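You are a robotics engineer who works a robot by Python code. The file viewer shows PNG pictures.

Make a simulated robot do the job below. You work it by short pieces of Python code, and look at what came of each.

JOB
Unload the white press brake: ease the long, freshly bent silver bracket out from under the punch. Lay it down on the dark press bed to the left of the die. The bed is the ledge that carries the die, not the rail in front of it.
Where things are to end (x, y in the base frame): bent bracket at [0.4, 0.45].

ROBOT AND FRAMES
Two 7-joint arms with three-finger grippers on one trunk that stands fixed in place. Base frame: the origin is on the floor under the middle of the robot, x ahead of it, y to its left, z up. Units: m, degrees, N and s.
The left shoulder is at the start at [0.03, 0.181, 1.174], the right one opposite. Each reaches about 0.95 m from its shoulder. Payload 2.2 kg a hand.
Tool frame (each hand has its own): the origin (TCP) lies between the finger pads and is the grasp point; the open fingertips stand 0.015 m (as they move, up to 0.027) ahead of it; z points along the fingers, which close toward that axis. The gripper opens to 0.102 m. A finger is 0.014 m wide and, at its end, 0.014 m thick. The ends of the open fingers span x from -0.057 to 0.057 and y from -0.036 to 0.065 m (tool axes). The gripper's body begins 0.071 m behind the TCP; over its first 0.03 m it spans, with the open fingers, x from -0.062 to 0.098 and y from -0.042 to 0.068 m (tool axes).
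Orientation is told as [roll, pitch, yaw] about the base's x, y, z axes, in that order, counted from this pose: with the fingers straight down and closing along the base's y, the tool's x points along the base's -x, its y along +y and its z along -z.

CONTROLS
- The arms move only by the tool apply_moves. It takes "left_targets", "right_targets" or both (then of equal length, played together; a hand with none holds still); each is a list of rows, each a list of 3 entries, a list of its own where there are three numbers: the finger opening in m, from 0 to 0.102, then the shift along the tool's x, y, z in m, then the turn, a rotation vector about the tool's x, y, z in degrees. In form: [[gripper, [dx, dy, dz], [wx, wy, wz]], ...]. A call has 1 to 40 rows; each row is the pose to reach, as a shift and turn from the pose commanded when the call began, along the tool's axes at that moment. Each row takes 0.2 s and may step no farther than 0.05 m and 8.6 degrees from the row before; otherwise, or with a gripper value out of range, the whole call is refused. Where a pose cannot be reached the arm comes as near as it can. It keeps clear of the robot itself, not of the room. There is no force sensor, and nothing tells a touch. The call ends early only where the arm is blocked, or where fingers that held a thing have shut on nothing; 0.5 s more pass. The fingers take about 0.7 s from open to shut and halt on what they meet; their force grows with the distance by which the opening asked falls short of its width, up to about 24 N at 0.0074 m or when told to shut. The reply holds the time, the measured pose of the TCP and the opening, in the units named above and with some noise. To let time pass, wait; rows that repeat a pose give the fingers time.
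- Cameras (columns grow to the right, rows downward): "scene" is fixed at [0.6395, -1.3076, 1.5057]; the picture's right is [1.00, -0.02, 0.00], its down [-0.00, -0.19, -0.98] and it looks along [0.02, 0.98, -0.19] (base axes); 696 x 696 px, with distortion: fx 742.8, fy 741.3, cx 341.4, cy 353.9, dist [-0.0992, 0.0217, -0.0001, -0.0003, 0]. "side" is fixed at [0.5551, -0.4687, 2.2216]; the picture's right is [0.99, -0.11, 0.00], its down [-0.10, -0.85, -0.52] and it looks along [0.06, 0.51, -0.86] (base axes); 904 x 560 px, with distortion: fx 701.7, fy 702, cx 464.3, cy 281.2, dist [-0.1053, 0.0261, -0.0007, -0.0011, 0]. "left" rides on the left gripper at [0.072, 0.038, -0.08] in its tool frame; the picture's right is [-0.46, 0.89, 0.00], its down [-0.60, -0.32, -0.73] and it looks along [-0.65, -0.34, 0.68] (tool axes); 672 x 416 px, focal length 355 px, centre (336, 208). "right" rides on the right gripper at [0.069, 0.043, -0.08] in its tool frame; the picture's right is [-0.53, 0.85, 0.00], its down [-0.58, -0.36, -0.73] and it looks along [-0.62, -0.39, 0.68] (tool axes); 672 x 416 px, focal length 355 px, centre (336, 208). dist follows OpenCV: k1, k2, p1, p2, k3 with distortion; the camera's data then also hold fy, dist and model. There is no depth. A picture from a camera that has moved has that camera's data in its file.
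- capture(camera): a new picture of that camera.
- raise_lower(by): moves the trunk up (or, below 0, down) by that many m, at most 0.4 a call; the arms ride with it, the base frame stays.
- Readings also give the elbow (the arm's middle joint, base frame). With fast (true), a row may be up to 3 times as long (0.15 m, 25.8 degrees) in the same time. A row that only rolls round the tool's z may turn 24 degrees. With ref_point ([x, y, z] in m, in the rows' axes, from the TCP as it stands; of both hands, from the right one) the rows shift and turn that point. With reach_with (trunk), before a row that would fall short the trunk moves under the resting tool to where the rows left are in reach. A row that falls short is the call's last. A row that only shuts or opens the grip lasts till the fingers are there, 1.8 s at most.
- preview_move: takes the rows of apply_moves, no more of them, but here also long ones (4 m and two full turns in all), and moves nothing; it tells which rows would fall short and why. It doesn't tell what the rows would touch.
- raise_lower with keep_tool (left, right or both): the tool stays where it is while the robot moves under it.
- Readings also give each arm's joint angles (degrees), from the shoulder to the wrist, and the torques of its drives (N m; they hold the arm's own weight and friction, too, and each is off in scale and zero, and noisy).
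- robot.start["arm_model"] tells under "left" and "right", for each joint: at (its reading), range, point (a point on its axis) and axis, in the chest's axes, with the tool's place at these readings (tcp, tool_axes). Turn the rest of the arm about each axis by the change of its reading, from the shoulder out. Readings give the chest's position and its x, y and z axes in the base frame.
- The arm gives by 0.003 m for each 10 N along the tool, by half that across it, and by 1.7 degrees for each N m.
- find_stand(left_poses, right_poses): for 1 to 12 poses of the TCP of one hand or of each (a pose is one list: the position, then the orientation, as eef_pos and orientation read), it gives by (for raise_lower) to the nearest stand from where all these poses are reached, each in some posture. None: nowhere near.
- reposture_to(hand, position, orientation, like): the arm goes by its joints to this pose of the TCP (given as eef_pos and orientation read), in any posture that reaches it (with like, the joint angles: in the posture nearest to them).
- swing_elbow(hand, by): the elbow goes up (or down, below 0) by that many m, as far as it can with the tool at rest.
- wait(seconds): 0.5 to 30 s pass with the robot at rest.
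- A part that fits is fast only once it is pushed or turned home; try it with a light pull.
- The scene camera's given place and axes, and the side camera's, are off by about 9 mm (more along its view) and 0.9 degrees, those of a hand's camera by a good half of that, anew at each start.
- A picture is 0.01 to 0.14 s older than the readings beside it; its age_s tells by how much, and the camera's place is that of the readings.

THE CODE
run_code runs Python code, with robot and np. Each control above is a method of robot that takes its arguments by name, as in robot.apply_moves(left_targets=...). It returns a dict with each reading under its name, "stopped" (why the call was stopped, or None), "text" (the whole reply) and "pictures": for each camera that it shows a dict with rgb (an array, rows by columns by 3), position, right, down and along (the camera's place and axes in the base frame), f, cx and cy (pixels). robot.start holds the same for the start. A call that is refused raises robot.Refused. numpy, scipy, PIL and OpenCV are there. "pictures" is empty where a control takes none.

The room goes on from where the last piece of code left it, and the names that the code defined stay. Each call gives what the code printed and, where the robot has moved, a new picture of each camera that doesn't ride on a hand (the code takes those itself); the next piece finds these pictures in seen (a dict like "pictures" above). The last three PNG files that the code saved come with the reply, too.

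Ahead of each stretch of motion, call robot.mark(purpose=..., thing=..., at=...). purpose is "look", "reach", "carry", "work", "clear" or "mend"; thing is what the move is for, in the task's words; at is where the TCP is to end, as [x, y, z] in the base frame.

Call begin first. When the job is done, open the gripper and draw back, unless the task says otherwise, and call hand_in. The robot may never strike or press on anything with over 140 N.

Request:
begin()

```text
The code runs in /workdir/runs/start0.
time: 0.0
left_eef_pos: [0.3218, 0.2695, 1.3999]
left_orientation: [0.0, 0.1, 0.1]
left_gripper_width: 0.1
left_joint angles: [-14.4, -11.5, -0.8, 94.5, -19.9, 102.2, 10.9]
left_joint torques: [-2.33, -3.79, -6.96, -7.81, 0.06, 0.02, 0.05]
left_elbow: [-0.008, 0.3212, 1.5201]
right_eef_pos: [0.5537, -0.1808, 1.2457]
right_orientation: [0.0, 0.1, 0.0]
right_gripper_width: 0.0997
right_joint angles: [-11.3, 15.6, 17.4, 68.5, -19.8, 83.0, 14.5]
right_joint torques: [-5.61, -16.11, -12.96, -8.86, 0.02, 0.15, -0.05]
right_elbow: [0.2122, -0.2553, 1.4831]
trunk travel left (down, up): [-0.258, 0.282]
chest position: [0.0031, 0.0002, 1.1732]
chest axes: [[1.0, 0.0, -0.0023], [0.0, 1.0, -0.0004], [0.0023, 0.0004, 1.0]]
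at 0 s; pictures: scene, side
```

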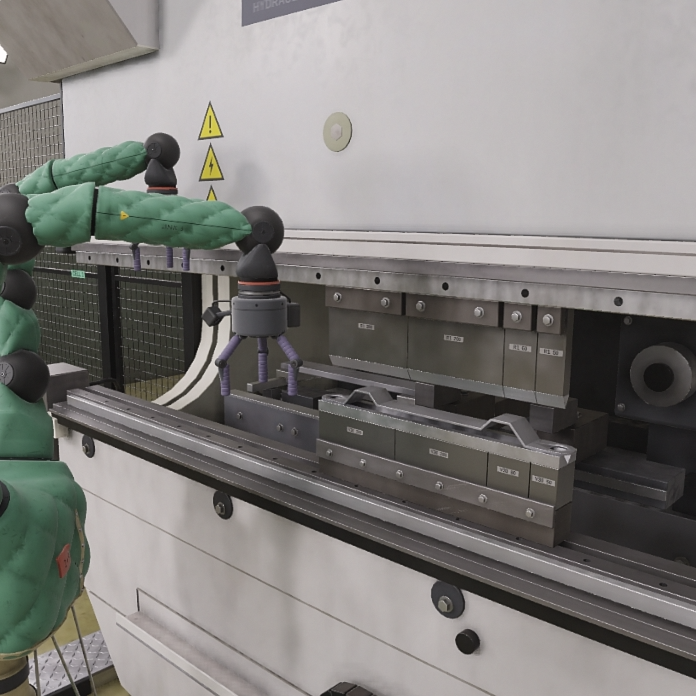

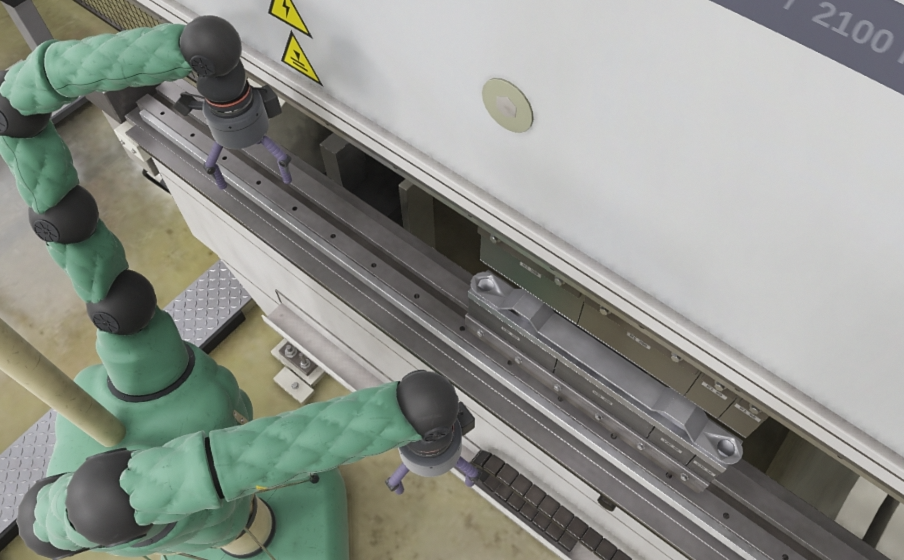

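```python
from PIL import Image
import cv2, json
S=robot.start
print(S.keys())
print(S['arm_model'])
P={}
for c in ['scene','side','left','right']:
    r=robot.capture(camera=c)
    P[c]=r['pictures'][c]
    print(c,{k:v for k,v in P[c].items() if k!='rgb'})
    Image.fromarray(P[c]['rgb']).save(f'{c}0.png')
def crop(p,box,s,name):
    im=Image.fromarray(p['rgb'] if isinstance(p,dict) else p).crop(box)
    im=im.resize((im.width*s,im.height*s),Image.BICUBIC); im.save(name)
crop(P['scene'],(300,340,600,560),4,'a.png')
```

```text
dict_keys(['stopped', 'text', 'time', 'left_eef_pos', 'left_orientation', 'left_gripper_width', 'left_joint angles', 'left_joint torques', 'left_elbow', 'right_eef_pos', 'right_orientation', 'right_gripper_width', 'right_joint angles', 'right_joint torques', 'right_elbow', 'trunk travel left (down, up)', 'chest position', 'chest axes', 'pictures', 'arm_model'])
{'left': {'at': [-14.42, -11.5, -0.81, 94.49, -19.88, 102.18, 10.92], 'range': [[-129.0, 129.0], [-84.0, 118.0], [-26.0, 95.0], [2.0, 147.0], [-164.0, 164.0], [-115.0, 115.0], [-172.0, 172.0]], 'point': [[0.0277, 0.1234, -0.1559], [0.0274, 0.1808, 0.0015], [-0.0092, 0.2524, 0.1705], [-0.0122, 0.3185, 0.3498], [0.0887, 0.3121, 0.4084], [0.3141, 0.2686, 0.4588], [0.3144, 0.2686, 0.3888]], 'axis': [[-0.0021, 0.3426, 0.9395], [0.2497, 0.9099, -0.3312], [0.2497, 0.9099, -0.3312], [0.2497, 0.9099, -0.3312], [-0.959, 0.1852, -0.2144], [0.1894, 0.9819, 0.001], [-0.0036, -0.0003, 1.0]], 'slides': [False, False, False, False, False, False, False], 'tcp': [0.3149, 0.2687, 0.2303], 'tool_axes': [[-1.0, 0.0, -0.0036], [0.0, 1.0, 0.0003], [0.0036, 0.0003, -1.0]]}, 'right': {'at': [-11.29, 15.62, 17.42, 68.46, -19.8, 82.95, 14.5], 'range': [[-129.0, 129.0], [-84.0, 118.0], [-26.0, 95.0], [2.0, 147.0], [-164.0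, 164.0], [-115.0, 115.0], [-172.0, 172.0]], 'point': [[0.0277, -0.1242, -0.156], [0.0274, -0.1817, 0.0013], [0.0764, -0.2343, 0.1742], [0.2074, -0.2564, 0.3114], [0.3211, -0.2403, 0.3337], [0.547, -0.1818, 0.3057], [0.5472, -0.1818, 0.2357]], 'axis': [[0.0021, 0.3432, -0.9393], [-0.1966, 0.9211, 0.3362], [-0.1966, 0.9211, 0.3362], [-0.1966, 0.9211, 0.3362], [0.9612, 0.2487, -0.1192], [-0.2505, 0.9681, -0.0002], [0.0035, 0.0007, -1.0]], 'slides': [False, False, False, False, False, False, False], 'tcp': [0.5478, -0.1817, 0.0772], 'tool_axes': [[-1.0, -0.0001, -0.0035], [-0.0001, 1.0, 0.0007], [0.0035, 0.0007, -1.0]]}}
scene {'position': array([ 0.6395, -1.3076,  1.5057]), 'right': array([ 0.9998, -0.0221,  0.    ]), 'down': array([-0.0042, -0.1916, -0.9815]), 'along': array([ 0.0217,  0.9812, -0.1917]), 'f': 742.8, 'cx': 341.4, 'cy': 353.9, 'fy': 741.3, 'dist': array([-0.0992,  0.0217, -0.0001, -0.0003,  0.    ]), 'model': 'radial', 'age_s': 0.019}
side {'position': array([ 0.5551, -0.4687,  2.2216]), 'right': array([ 0.9934, -0.1144,  0.    ]), 'down': array([-0.0979, -0.8501, -0.5174]), 'along': array([ 0.0592,  0.5141, -0.8557]), 'f': 701.7, 'cx': 464.3, 'cy': 281.2, 'fy': 702.0, 'dist': array([-0.1053,  0.0261, -0.0007, -0.0011,  0.    ]), 'model': 'radial', 'age_s': 0.028}
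left {'position': array([0.2492, 0.3073, 1.4803]), 'right': array([ 4.648e-01,  8.854e-01, -8.000e-04]), 'down': array([ 0.6047, -0.3168,  0.7308]), 'along': array([ 0.6467, -0.3402, -0.6826]), 'f': 354.7, 'cx': 336.0, 'cy': 208.0, 'age_s': 0.034}
right {'position': array([ 0.4855, -0.1368,  1.3257]), 'right': array([5.328e-01, 8.462e-01, 3.000e-04]), 'down': array([ 0.5772, -0.3638,  0.7311]), 'along': array([ 0.6188, -0.3894, -0.6823]), 'f': 354.7, 'cx': 336.0, 'cy': 208.0, 'age_s': 0.019}
at 0 s; pictures: left0.png, right0.png, a.png
```

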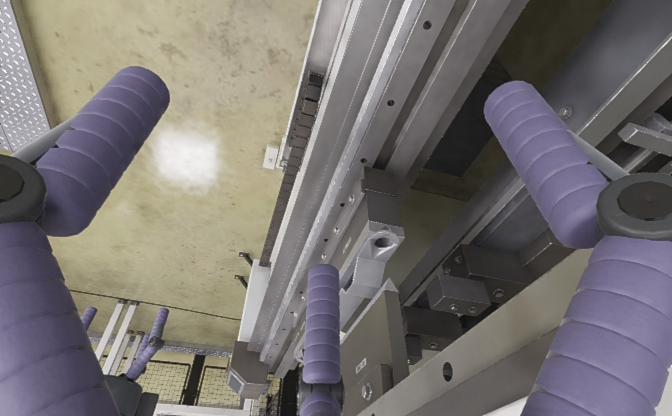

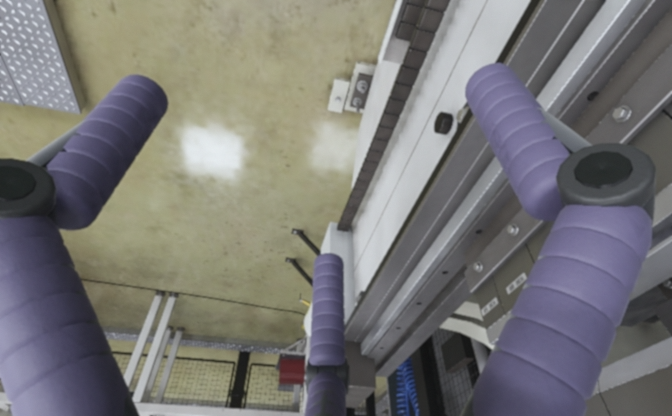

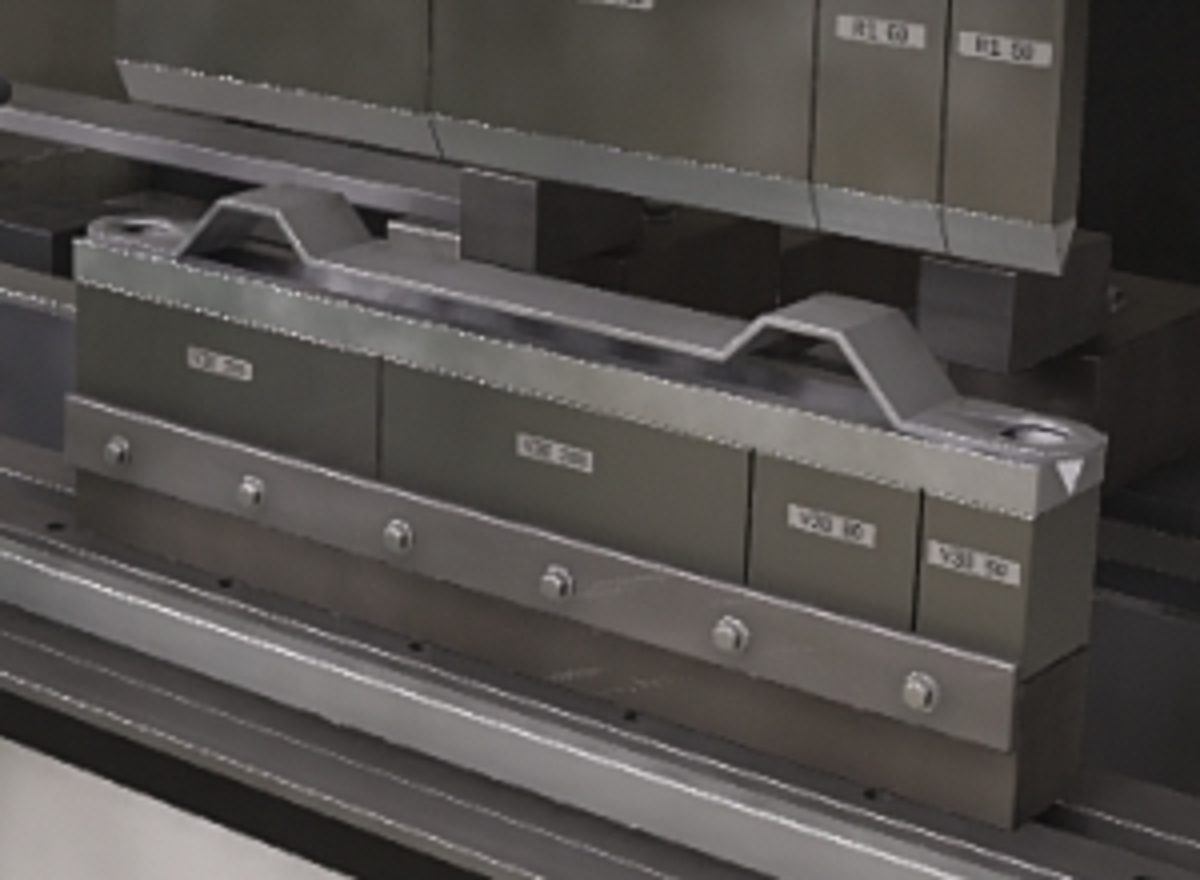

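```python
crop(P['side'],(440,220,780,510),4,'a.png')
crop(P['left'],(290,120,470,330),5,'b.png')
crop(P['side'],(110,70,510,370),3,'c.png')
```

```text
at 0 s; pictures: a.png, b.png, c.png
```

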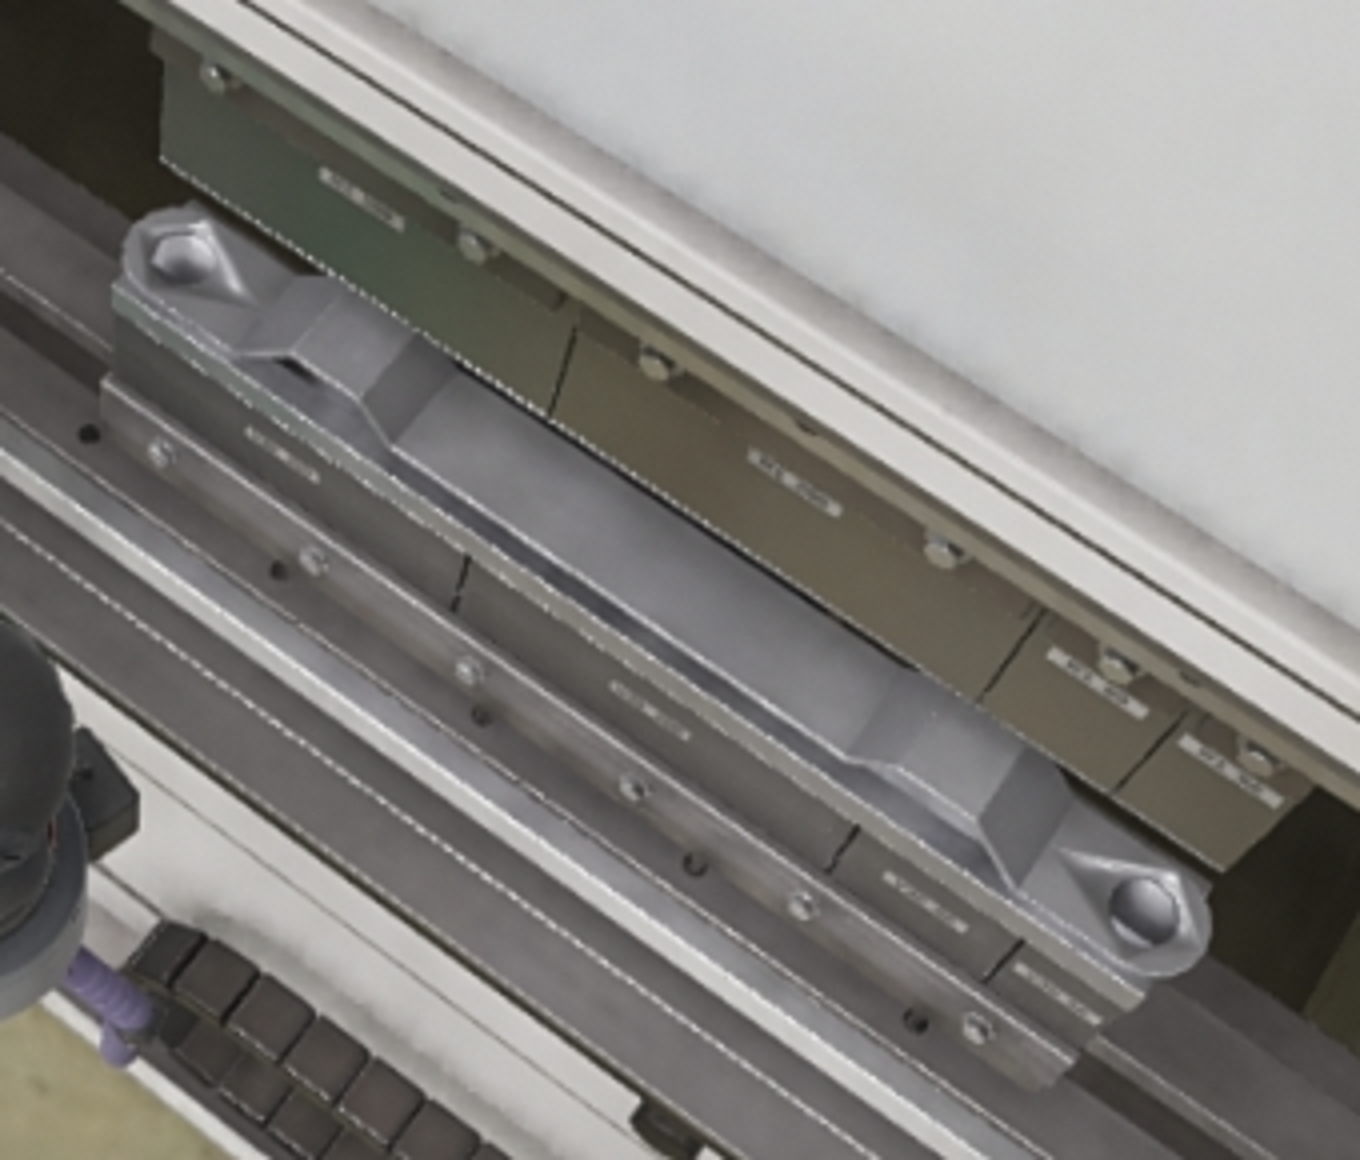

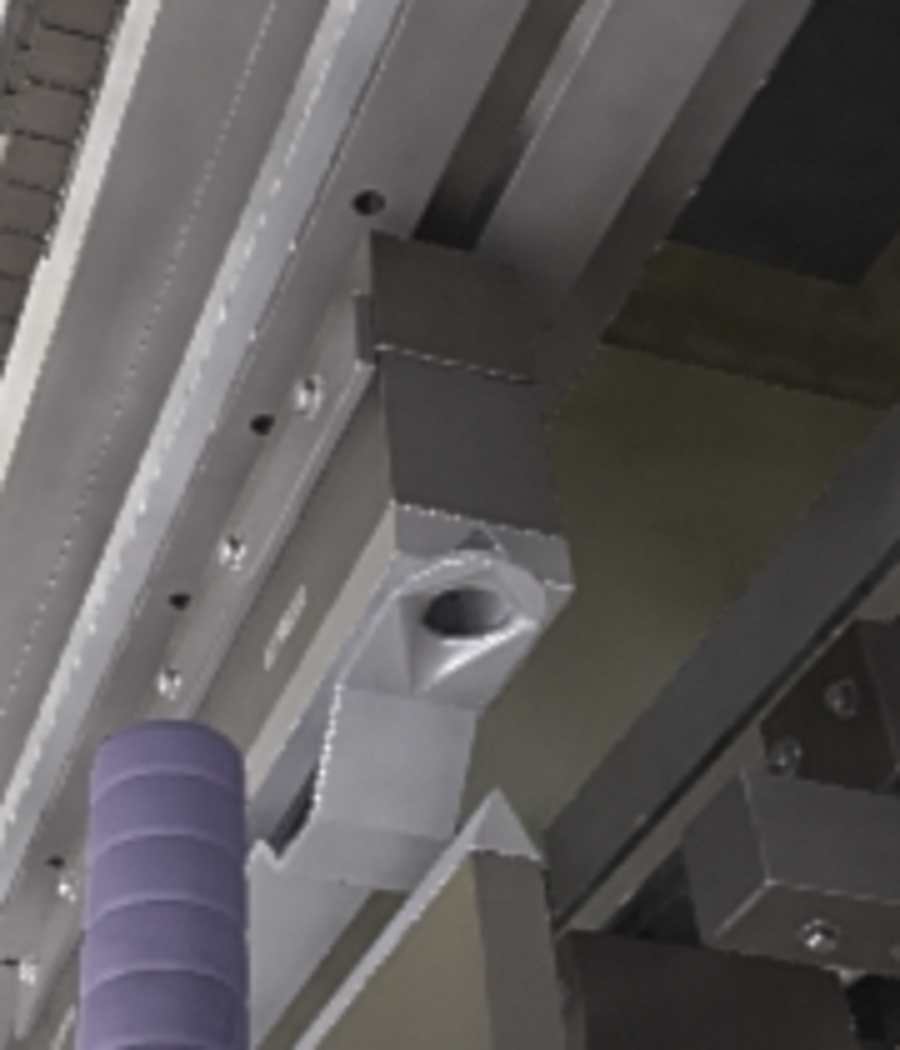

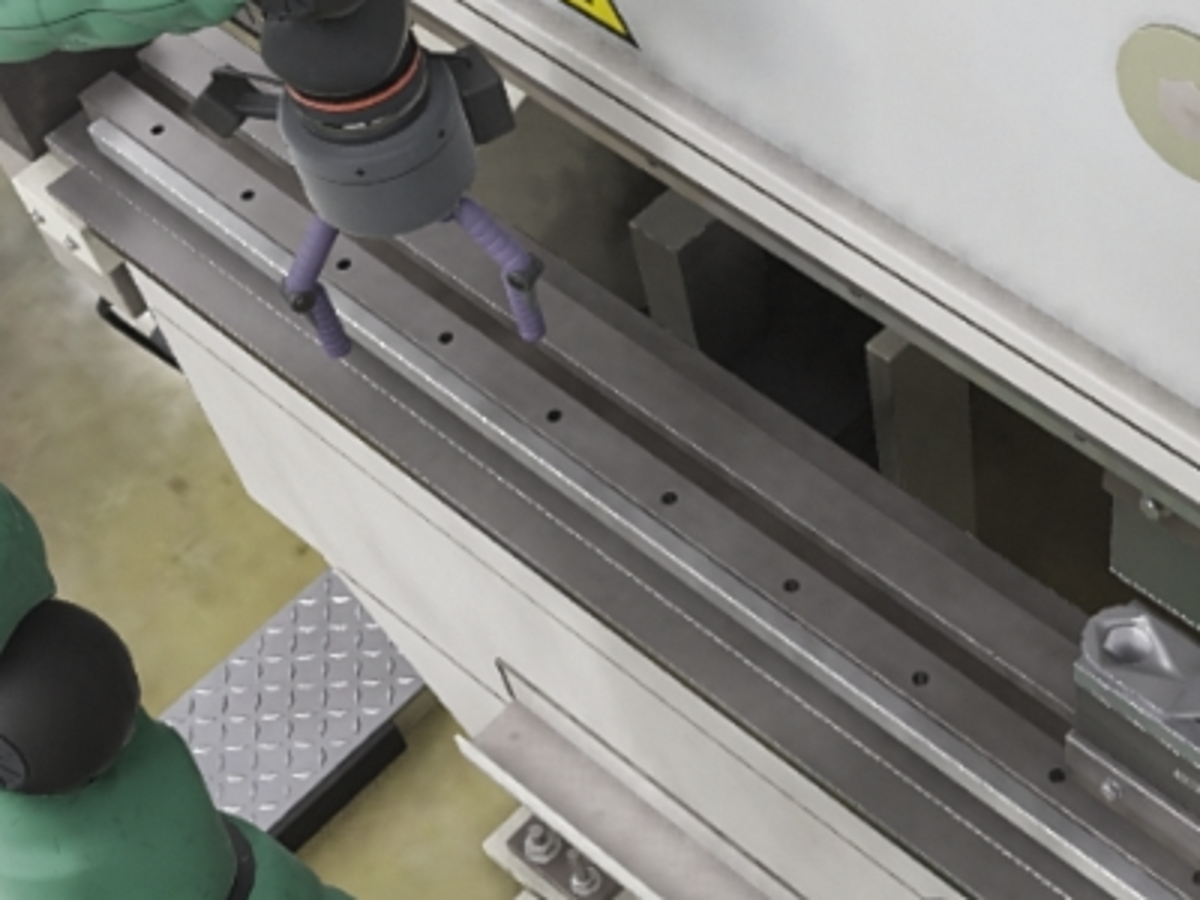

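```python
from scipy.spatial.transform import Rotation as Rot
from scipy.optimize import least_squares
np.set_printoptions(precision=4,suppress=True,linewidth=150)
def camR(p):
    M=np.array([p['right'],p['down'],p['along']]).T
    u,s,vt=np.linalg.svd(M); return u@vt
def KD(p):
    return np.array([[p['f'],0,p['cx']],[0,p.get('fy',p['f']),p['cy']],[0,0,1.]]), np.array(p.get('dist',np.zeros(5)),float)
def ray(p,uv):
    K,D=KD(p)
    x=cv2.undistortPoints(np.array([[uv]],float),K,D)[0,0]
    d=camR(p)@np.array([x[0],x[1],1]); return np.array(p['position']),d/np.linalg.norm(d)
def proj(p,X):
    X=np.atleast_2d(X).astype(float); K,D=KD(p)
    Xc=(X-np.array(p['position']))@camR(p)
    return cv2.projectPoints(Xc,np.zeros(3),np.zeros(3),K,D)[0][:,0]
def tri(obs):
    A=np.zeros((3,3));b=np.zeros(3)
    for p,uv in obs:
        o,d=ray(p,uv);M=np.eye(3)-np.outer(d,d);A+=M;b+=M@o
    X=np.linalg.solve(A,b)
    return X,[np.round(proj(p,X)[0]-uv,1) for p,uv in obs]
def onz(p,uv,z):
    o,d=ray(p,uv);return o+d*(z-o[2])/d[2]
def un(o,s): return lambda u,v:(np.array([u,v])+.5)/s-.5+np.array(o)
sc=un((300,340),4); si=un((440,220),4); le=un((290,120),5); si2=un((110,70),3)
OB={
'b1':dict(scene=sc(117,451),side=si(160,453),left=le(308,396)),
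'b2':dict(scene=sc(250,491),side=si(314,560),left=le(233,550)),
'b3':dict(scene=sc(398,536),side=si(469,670),left=le(169,682)),
'b4':dict(scene=sc(557,583),side=si(633,787)),
'b5':dict(scene=sc(730,634),side=si(803,905),left=le(65,886)),
'b6':dict(scene=sc(919,691),side=si(978,1027),left=le(28,971)),
'h1':dict(scene=sc(55,526),side=si(90,434),left=le(368,202)),
'h2':dict(scene=sc(226,582),side=si(280,570),left=le(262,424)),
'h3':dict(scene=sc(416,646),side=si(482,714),left=le(179,600)),
'h4':dict(scene=sc(630,715),side=si(695,863)),
'h5':dict(scene=sc(871,794),side=si(916,1021),left=le(55,862)),
'h0':dict(side=si2(920,678),left=np.array([390.5,102.5])),
'h-1':dict(side=si2(791,585),left=np.array([427,25])),
'holeL':dict(scene=sc(135,228),side=si(183,258),left=le(467,610)),
'holeR':dict(scene=sc(1035,433),side=si(1143,910)),
'f1':dict(scene=sc(178,257),side=si(237,353),left=le(340,686)),
'f2':dict(scene=sc(220,201),side=si(295,350)),
'f3':dict(scene=sc(277,209),side=si(362,398)),
'f4':dict(scene=sc(307,259),side=si(392,444)),
'f5':dict(scene=sc(722,352),side=si(850,758)),
'f6':dict(scene=sc(763,317),side=si(893,765)),
'f7':dict(scene=sc(840,331),side=si(979,822)),
'f8':dict(scene=sc(902,425),side=si(1016,890)),
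'punchL':dict(scene=sc(117,61),side=si(163,160),left=le(472,850)),
'punchR':dict(scene=sc(1058,226),side=si(1225,871)),
'dieLf':dict(scene=sc(76,240),side=si(115,285),left=le(397,552)),
'dieRf':dict(scene=sc(1037,465),side=si(1143,995)),
}
for k,o in OB.items():
    print(k,*tri([(P[c],uv) for c,uv in o.items()]))
crop(P['scene'],(190,220,330,420),6,'a.png')
crop(P['right'],(420,60,672,380),4,'b.png')
crop(P['scene'],(40,230,360,500),4,'c.png')
```

```text
b1 [0.6525 0.1235 1.0326] [array([ 3.3, -4.4]), array([0. , 2.4]), array([-1. , -4.9])]
b2 [0.7162 0.0604 1.0329] [array([ 3.2, -4.5]), array([-0.2,  2.2]), array([-0.8, -4.3])]
b3 [ 0.7797 -0.0031  1.0335] [array([ 2.3, -5.2]), array([0.8, 2.5]), array([-0.5, -4.4])]
b4 [ 0.8434 -0.0581  1.0208] [array([ 0.9, -0.2]), array([-0.9,  0.1])]
b5 [ 0.9063 -0.1312  1.0348] [array([ 1.2, -5.6]), array([1.3, 2.9]), array([ 0.1, -3.7])]
b6 [ 0.9703 -0.1943  1.0355] [array([ 1. , -6.4]), array([2. , 2.8]), array([-0.1, -4. ])]
h1 [0.6225 0.1636 0.9788] [array([ 4.3, -4.6]), array([-0.5,  2.9]), array([-1. , -5.4])]
h2 [0.7063 0.079  0.9802] [array([ 3.5, -5. ]), array([-0. ,  2.9]), array([-0.7, -4.7])]
h3 [ 0.7906 -0.0057  0.9805] [array([ 3.2, -5.5]), array([0.2, 2.9]), array([-0.5, -4.4])]
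h4 [ 0.8761 -0.0798  0.9665] [array([ 1.8, -0.3]), array([-1.8,  0.2])]
h5 [ 0.96   -0.1754  0.9816] [array([ 2. , -6.2]), array([1.1, 2.9]), array([-0.1, -3.7])]
h0 [0.5403 0.2473 0.9925] [array([ 0.2, -0.3]), array([-0.4, -0.2])]
h-1 [0.4571 0.3302 0.9943] [array([ 0.1, -0.1]), array([-0.2, -0.1])]
holeL [0.664  0.1689 1.137 ] [array([ 4. , -4.3]), array([-1.5,  1.8]), array([-1.5, -5.4])]
holeR [ 1.017  -0.1728  1.1266] [array([-0.1,  0. ]), array([ 0.1, -0. ])]
f1 [0.683  0.1174 1.136 ] [array([ 3.3, -4.8]), array([-0.6,  2.2]), array([-1. , -5.5])]
f2 [0.702  0.1081 1.1577] [array([ 2.6, -0.4]), array([-3. ,  0.5])]
f3 [0.7275 0.0802 1.1604] [array([ 2.3, -0.3]), array([-2.5,  0.4])]
f4 [0.7408 0.0677 1.1386] [array([ 2. , -0.3]), array([-2.3,  0.3])]
f5 [ 0.9055 -0.0978  1.1403] [array([ 1.3, -0.3]), array([-1.4,  0.1])]
f6 [ 0.9182 -0.1093  1.1586] [array([ 0.3, -0.1]), array([-0.3,  0. ])]
f7 [ 0.945  -0.1379  1.1608] [array([ 0.8, -0.2]), array([-0.9,  0.1])]
f8 [ 0.9666 -0.1573  1.1258] [array([ 0.2, -0.1]), array([-0.2,  0. ])]
punchL [0.6535 0.1663 1.2251] [array([ 3.3, -4.5]), array([-1.2,  1.6]), array([-1.6, -6.3])]
punchR [ 1.0156 -0.1868  1.2168] [array([-0.6,  0.2]), array([ 0.6, -0. ])]
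dieLf [0.633  0.1598 1.1331] [array([ 3.6, -4.3]), array([-1. ,  2.2]), array([-1.1, -5.4])]
dieRf [ 1.0075 -0.2065  1.1246] [array([-0.1,  0. ]), array([ 0.1, -0. ])]
at 0 s; pictures: a.png, b.png, c.png
```

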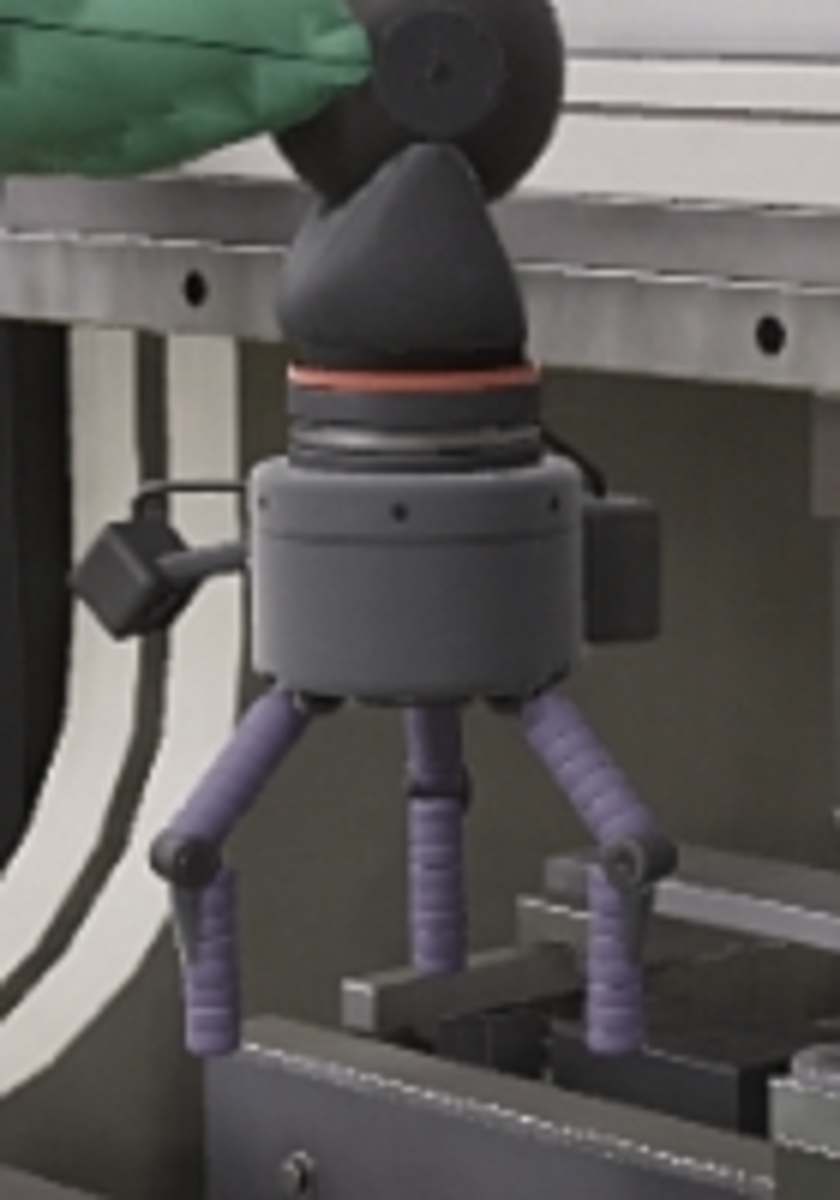

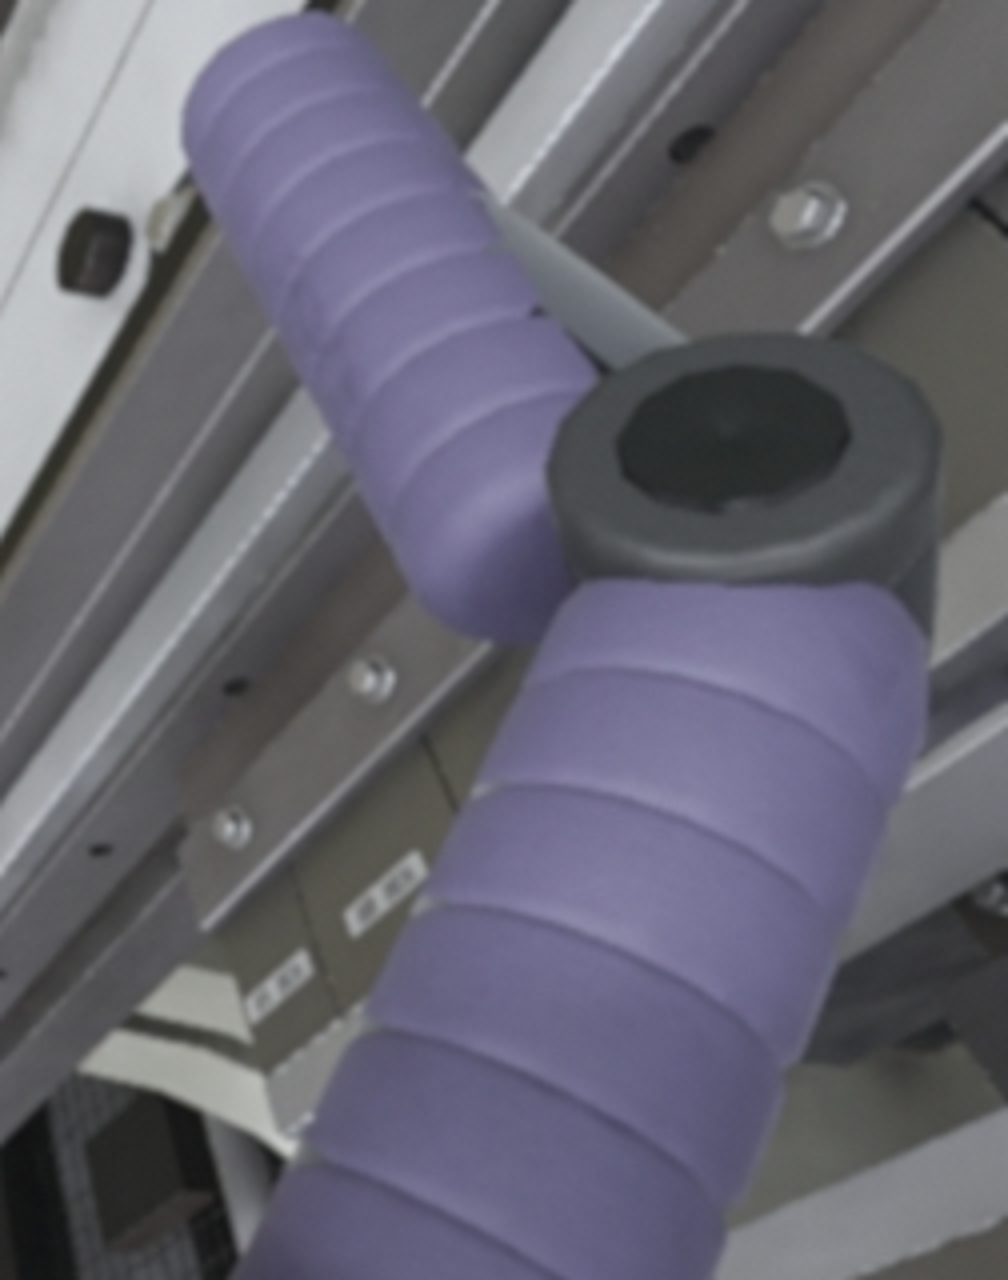

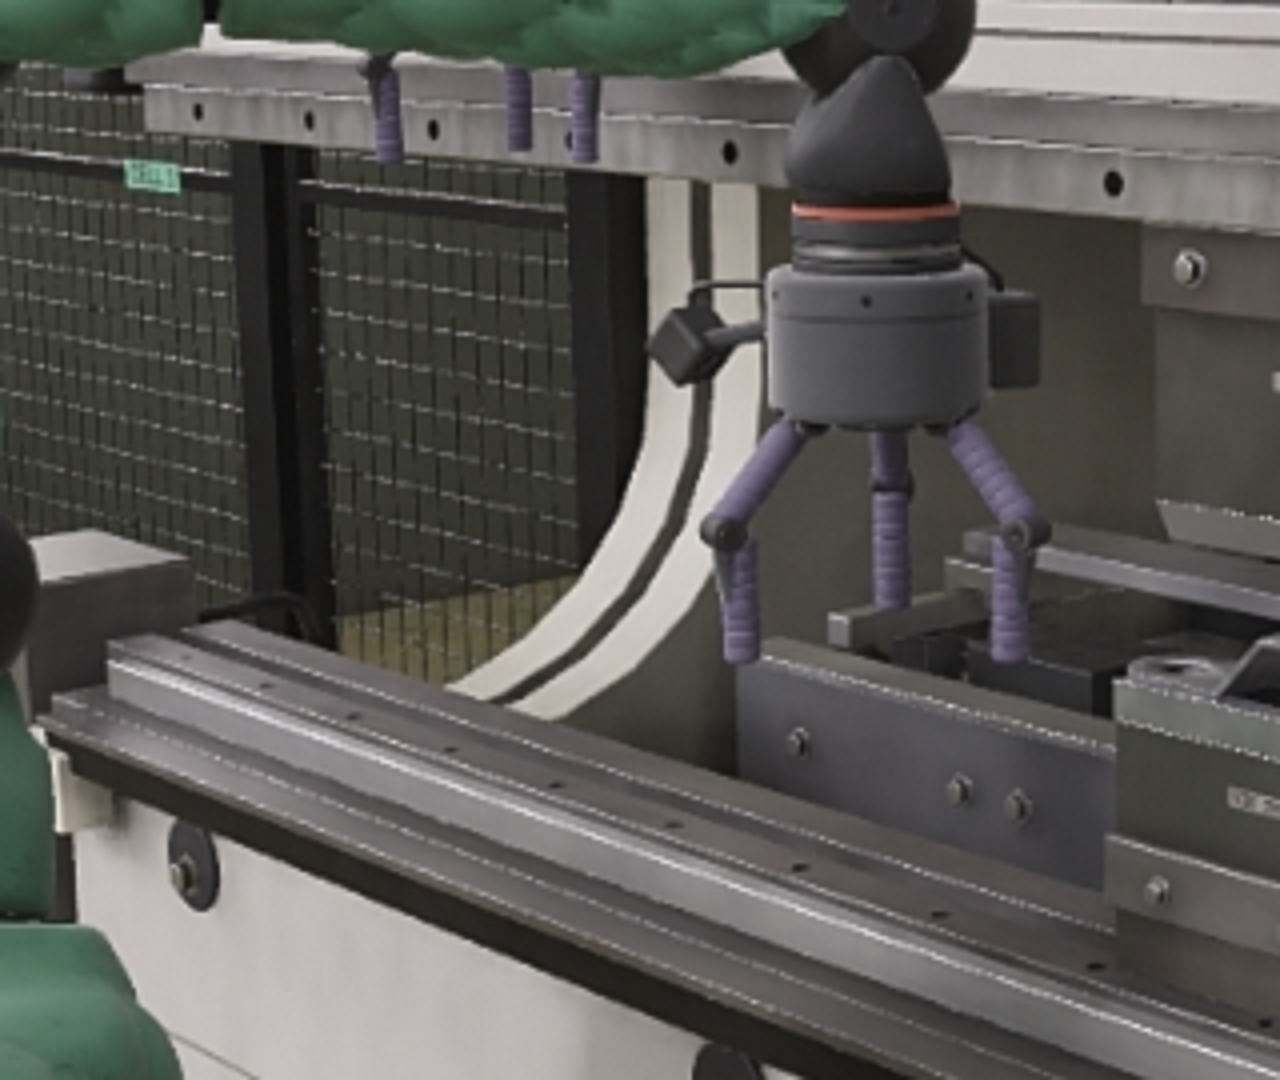

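```python
ri=un((420,60),4); sc2=un((40,230),4); sc3=un((190,220),6)
OB['b4']['right']=ri(806,214);OB['b5']['right']=ri(372,677);OB['b6']['right']=ri(231,827)
OB['h4']['right']=ri(692,145);OB['h5']['right']=ri(235,686)
OB['h6']=dict(right=ri(99,850),side=np.array([726.,515]))
for i,(a,b) in enumerate(zip([(938,914),(798,867),(673,824),(557,785),(451,750),(354,717),(266,686),(186,657)],[(920,678),(791,585),(669,497),(554,415),(446,338),(344,264),(247,195),(157,129)])):
    OB.setdefault(f'h{-i}',{}).update(scene=sc2(*a),side=si2(*b))
R0=np.diag([-1.,1,-1])
def toolR(o): return Rot.from_euler('xyz',o,degrees=True).as_matrix()@R0
def ori(R): return Rot.from_matrix(R@R0).as_euler('xyz',degrees=True)
def tips(r,h):
    w=r[h+'_gripper_width']/2+.007
    T=np.array([[0,w,.015],[w*.866,-w/2,.015],[-w*.866,-w/2,.015]])
    return np.array(r[h+'_eef_pos'])+T@toolR(r[h+'_orientation']).T
for h in ['left','right']:
    for c in ['scene','side',h]:
        print(h,c,proj(P[c],tips(S,h)).round(1).tolist())
print(sc3(438,968),sc3(213,1050),sc3(616,1050),sc2(520,148),sc2(389,160),sc2(585,160),si2(338,350),si2(533,333))
crop(P['side'],(370,360,500,510),7,'a.png')
crop(P['side'],(170,10,310,200),6,'b.png')
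C=np.array(S['chest position']);CA=np.array(S['chest axes'])
for h in ['left','right']:
    m=S['arm_model'][h]
    print(h,C+np.array(m['tcp'])@CA,S[h+'_eef_pos'])
    w=np.array(S[h+'_eef_pos'])-0.2285*toolR(S[h+'_orientation'])[:,2]
    print(proj(P['side'],w),proj(P['scene'],w))
```

```text
left scene [[180.1, 266.0], [148.7, 269.2], [195.9, 269.0]]
left side [[262.7, 143.6], [228.5, 188.2], [292.5, 181.9]]
left left [[506.7, 100.5], [170.6, 88.6], [332.1, 261.1]]
right scene [[272.9, 380.4], [236.7, 393.2], [301.4, 393.0]]
right side [[436.4, 430.9], [407.4, 492.1], [476.8, 484.3]]
right right [[500.0, 87.1], [162.4, 99.2], [338.7, 260.6]]
[262.5833 380.9167] [225.0833 394.5833] [292.25   394.5833] [169.625 266.625] [136.875 269.625] [185.875 269.625] [222.3333 186.3333] [287.3333 180.6667]
left [0.3185 0.269  1.4027] [0.3218, 0.2695, 1.3999]
[[216.2173  47.2433]] [[171.1272 150.5872]]
right [ 0.5511 -0.1815  1.2492] [0.5537, -0.1808, 1.2457]
[[434.1536 407.3793]] [[267.8446 231.0082]]
at 0 s; pictures: a.png, b.png
```

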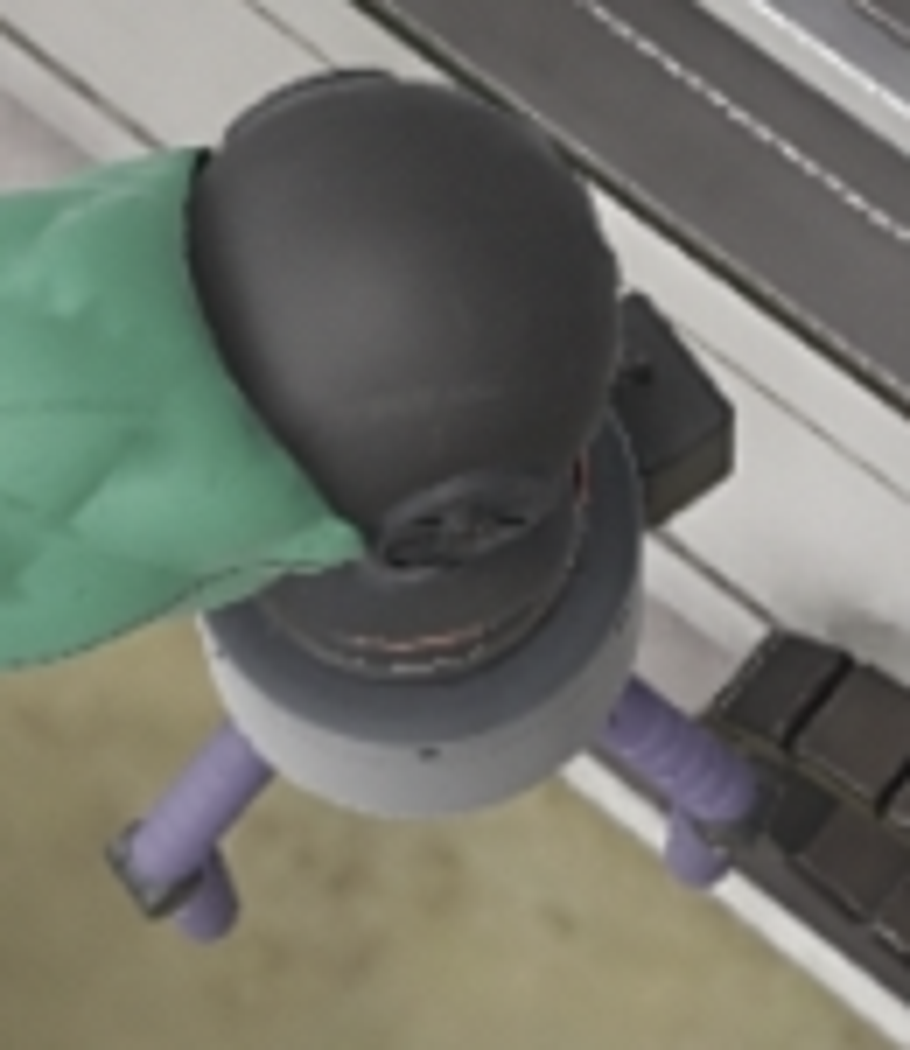

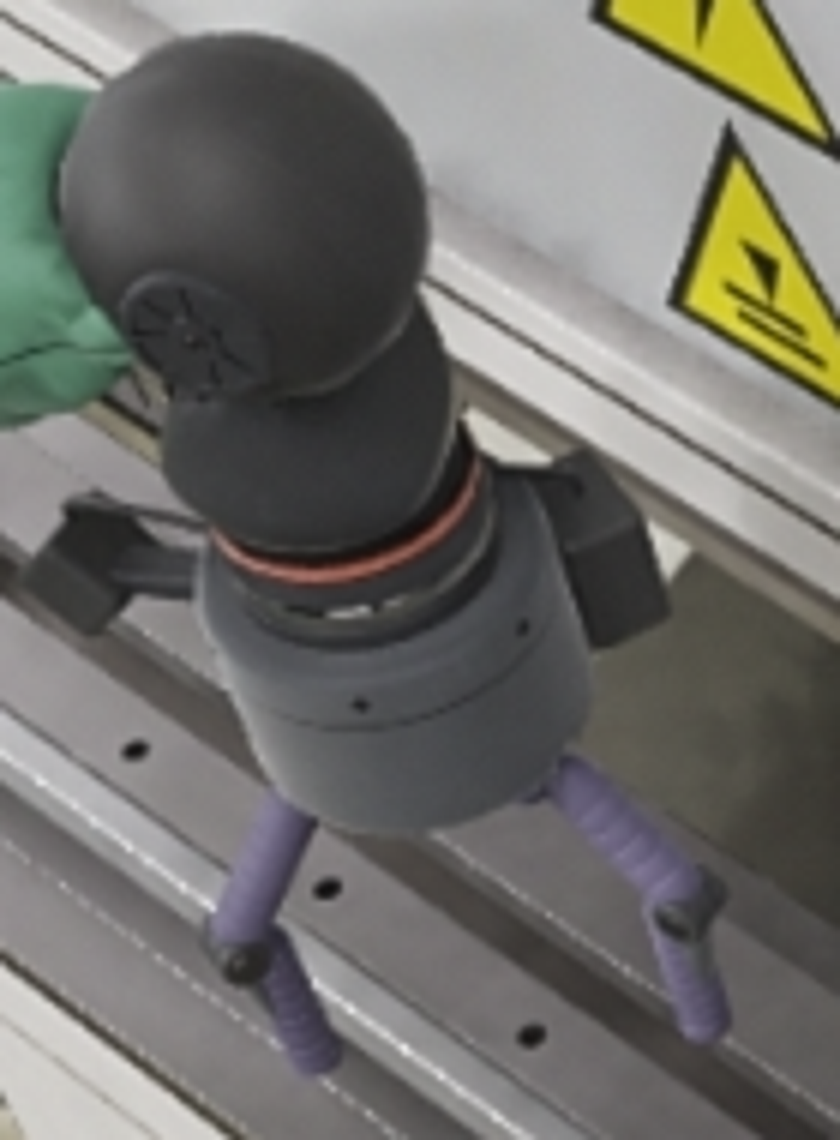

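```python
s3=un((370,360),7);s4=un((170,10),6)
tl,tr=tips(S,'left'),tips(S,'right')
def wrist(r,h): return np.array(r[h+'_eef_pos'])-0.2285*toolR(r[h+'_orientation'])[:,2]
KN=[('scene',tr[0],sc3(438,968),.8),('scene',tr[1],sc3(213,1050),.8),('scene',tr[2],sc3(616,1050),.8),
('scene',tl[0],sc2(520,148),.8),('scene',tl[1],sc2(389,160),.8),('scene',tl[2],sc2(585,160),.8),
('side',tr[1],s3(208,912),1),('side',tr[2],s3(697,858),1),('side',tl[1],s4(316,1052),1),('side',tl[2],s4(705,1020),1),
('side',wrist(S,'right'),s3(403,305),1.5),('side',wrist(S,'left'),s4(246,214),1.2)]
cams=['scene','side','left','right']
PC={c:c for c in cams}   # picture -> camera
def adj(p,d):
    q=dict(p);R=camR(p)
    q['position']=np.array(p['position'])+R@d[:3]
    R2=R@Rot.from_rotvec(d[3:]).as_matrix()
    q['right'],q['down'],q['along']=R2.T
    return q
def BA():
    global Q,X,D,TH
    names=list(OB)
    X0=np.array([tri([(P[c],uv) for c,uv in OB[k].items()])[0] for k in names])
    def unpack(x): return {c:x[6*i:6*i+6] for i,c in enumerate(cams)},dict(zip(names,x[25:].reshape(-1,3))),x[24]
    def res(x):
        D,X,th=unpack(x);Q={c:adj(P[c],D[PC[c]]) for c in PC};r=[]
        for c in cams:
            k=1 if c in('scene','side') else .55
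            r+=list(D[c][:3]/(np.array([.005,.005,.009])*k))+list(D[c][3:]/np.radians(.55*k))
        for c in PC:
            ks=[k for k in names if c in OB[k]]
            if ks: r+=list(((proj(Q[c],[X[k] for k in ks])-np.array([OB[k][c] for k in ks]))/np.array([[.4 if (k[0] in 'bh' and k[:4]!='hole') else .9] for k in ks])).ravel())
        for c,Y,uv,s in KN: r+=list((proj(Q[c],Y)[0]-uv)/s)
        n=np.array([np.cos(th),np.sin(th),0])
        for grp in ([k for k in names if k[0]=='h' and k[:4]!='hole'],[f'b{i}' for i in range(1,7)]):
            Y=np.array([X[k] for k in grp])
            r+=list((Y[:,2]-Y[:,2].mean())/.0003)+list((Y@n-(Y@n).mean())/.0003)
        return np.array(r)
    s=least_squares(res,np.r_[np.zeros(24),np.pi/4,X0.ravel()],loss='soft_l1',x_scale=.01,max_nfev=60)
    D,X,TH=unpack(s.x);Q={c:adj(P[c],D[PC[c]]) for c in PC}
    print('cost',s.cost,'th',np.degrees(TH))
    for c in cams: print(c,D[c][:3],np.degrees(D[c][3:]))
BA()
def frame():
    global N,U,M
    N=np.array([np.cos(TH),np.sin(TH),0]);U=np.array([-np.sin(TH),np.cos(TH),0]);M=np.array([N,U,[0,0,1]])
frame()
for k in OB: print(k,X[k],M@X[k],[np.round(proj(Q[c],X[k])[0]-uv,1).tolist() for c,uv in OB[k].items()])
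for c,Y,uv,s in KN: print(c,(proj(Q[c],Y)[0]-uv).round(1))
print(M@[.4,.45,0])
```

```text
cost 386.0316440845861 th 44.91549413461113
scene [0.0051 0.0042 0.0219] [0.231  0.433  0.2449]
side [0.0149 0.0039 0.0002] [ 0.0226 -0.3514 -0.0915]
left [ 0.0002 -0.0028  0.0013] [0.6342 0.4586 0.107 ]
right [0.0789 0.0209 0.1767] [-0.884  -0.3714  0.0903]
b1 [0.6605 0.1275 1.0266] [ 0.5578 -0.376   1.0266] [[-0.6, 0.2], [0.2, -0.3], [-0.1, 0.2]]
b2 [0.7242 0.0637 1.0266] [ 0.5579 -0.4662  1.0266] [[-0.1, 0.3], [-0.2, -0.1], [-0.3, 0.4]]
b3 [0.7875 0.0003 1.0266] [ 0.5579 -0.5558  1.0266] [[-0.6, -0.0], [0.4, 0.1], [-0.2, -0.1]]
b4 [ 0.8506 -0.0633  1.0265] [ 0.5577 -0.6454  1.0265] [[-0.7, 0.2], [0.1, -0.2], [0.1, 0.3]]
b5 [ 0.9162 -0.1295  1.0268] [ 0.5574 -0.7386  1.0268] [[1.1, 0.7], [1.5, 1.4], [0.1, 0.6], [17.4, -18.7]]
b6 [ 0.9775 -0.1902  1.0266] [ 0.558  -0.8249  1.0266] [[-0.2, -0.1], [-0.1, 0.2], [-0.0, -0.7], [-0.1, 0.2]]
h1 [0.6302 0.1684 0.9732] [ 0.5652 -0.3257  0.9732] [[0.1, -0.1], [-0.2, 0.0], [0.0, 0.1]]
h2 [0.7143 0.0839 0.9733] [ 0.5651 -0.4449  0.9733] [[0.1, 0.1], [0.0, 0.1], [0.3, -0.2]]
h3 [ 0.7987 -0.0009  0.9733] [ 0.565  -0.5646  0.9733] [[0.6, -0.1], [-0.1, -0.1], [0.3, -0.2]]
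h4 [ 0.8688 -0.0704  0.9732] [ 0.5655 -0.6633  0.9732] [[-8.9, -3.2], [-9.7, -6.7], [-18.4, 0.2]]
h5 [ 0.9687 -0.1715  0.9734] [ 0.5649 -0.8054  0.9734] [[1.6, 0.1], [0.2, 0.4], [0.1, 0.2], [0.9, -16.5]]
h0 [0.5451 0.2536 0.9733] [ 0.5651 -0.2053  0.9733] [[-0.1, -0.1], [-0.0, -0.0], [0.4, -0.0]]
h-1 [0.4604 0.3386 0.9733] [ 0.5651 -0.0853  0.9733] [[-0.1, 0.1], [0.1, -0.0], [0.4, -0.0]]
holeL [0.6737 0.1722 1.1304] [ 0.5987 -0.3537  1.1304] [[0.8, -0.1], [-0.4, -0.3], [-0.3, -0.2]]
holeR [ 1.0229 -0.1764  1.1292] [ 0.5998 -0.8471  1.1292] [[-0.3, 0.1], [0.3, -0.0]]
f1 [0.6923 0.1201 1.1296] [ 0.5751 -0.4037  1.1296] [[0.1, -0.5], [0.1, 0.2], [0.0, -0.4]]
f2 [0.7128 0.1022 1.161 ] [ 0.5769 -0.4309  1.161 ] [[0.5, -0.0], [-0.5, 0.1]]
f3 [0.7379 0.0744 1.1635] [ 0.5751 -0.4683  1.1635] [[0.3, -0.0], [-0.3, 0.0]]
f4 [0.7509 0.0618 1.1422] [ 0.5754 -0.4864  1.1422] [[0.1, -0.0], [-0.1, 0.0]]
f5 [ 0.9131 -0.1023  1.1431] [ 0.5744 -0.7172  1.1431] [[0.5, -0.1], [-0.5, 0.0]]
f6 [ 0.9256 -0.1136  1.161 ] [ 0.5753 -0.734   1.161 ] [[-0.5, 0.1], [0.5, -0.0]]
f7 [ 0.9521 -0.1419  1.163 ] [ 0.574  -0.7727  1.163 ] [[0.3, -0.1], [-0.3, 0.0]]
f8 [ 0.9731 -0.1613  1.1287] [ 0.5752 -0.8013  1.1287] [[-0.2, 0.1], [0.2, -0.0]]
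punchL [0.6639 0.1683 1.2192] [ 0.589  -0.3496  1.2192] [[0.2, -0.9], [0.3, -0.2], [-0.4, -0.7]]
punchR [ 1.0221 -0.19    1.2176] [ 0.5896 -0.8562  1.2176] [[-0.6, 0.2], [0.6, -0.0]]
dieLf [0.6423 0.1629 1.1267] [ 0.5699 -0.3381  1.1267] [[0.0, -0.0], [-0.1, 0.1], [0.1, 0.0]]
dieRf [ 1.0133 -0.21    1.1274] [ 0.5693 -0.8642  1.1274] [[-0.2, 0.1], [0.1, -0.0]]
h6 [ 1.0518 -0.2542  0.9732] [ 0.5653 -0.9227  0.9732] [[-10.9, 0.4], [-0.8, -0.2]]
h-2 [0.3756 0.4239 0.9733] [0.5652 0.035  0.9733] [[-0.1, 0.0], [-0.1, 0.2]]
h-3 [0.2906 0.509  0.9733] [0.5652 0.1553 0.9733] [[-0.0, 0.0], [-0.0, 0.1]]
h-4 [0.2057 0.594  0.9733] [0.5651 0.2754 0.9733] [[0.2, -0.1], [-0.0, -0.1]]
h-5 [0.1203 0.6798 0.9733] [0.5651 0.3964 0.9733] [[0.2, -0.1], [-0.1, 0.0]]
h-6 [0.0347 0.7656 0.9733] [0.5651 0.5176 0.9733] [[-0.1, -0.0], [0.1, -0.1]]
h-7 [-0.0506  0.8512  0.9733] [0.5652 0.6385 0.9733] [[-0.5, 0.2], [0.1, 0.1]]
scene [0.3 0.7]
scene [0.6 0.1]
scene [-0.5 -0.4]
scene [-0.2 -0.2]
scene [0.5 0. ]
scene [-0.6 -0.4]
side [ 1.5 -0.4]
side [ 1.1 -0.1]
side [1.6 0.9]
side [0.5 0. ]
side [-2.1  1. ]
side [-0.7 -0.5]
[0.601  0.0362 0.    ]
at 0 s; pictures: none, as the robot has not moved
```

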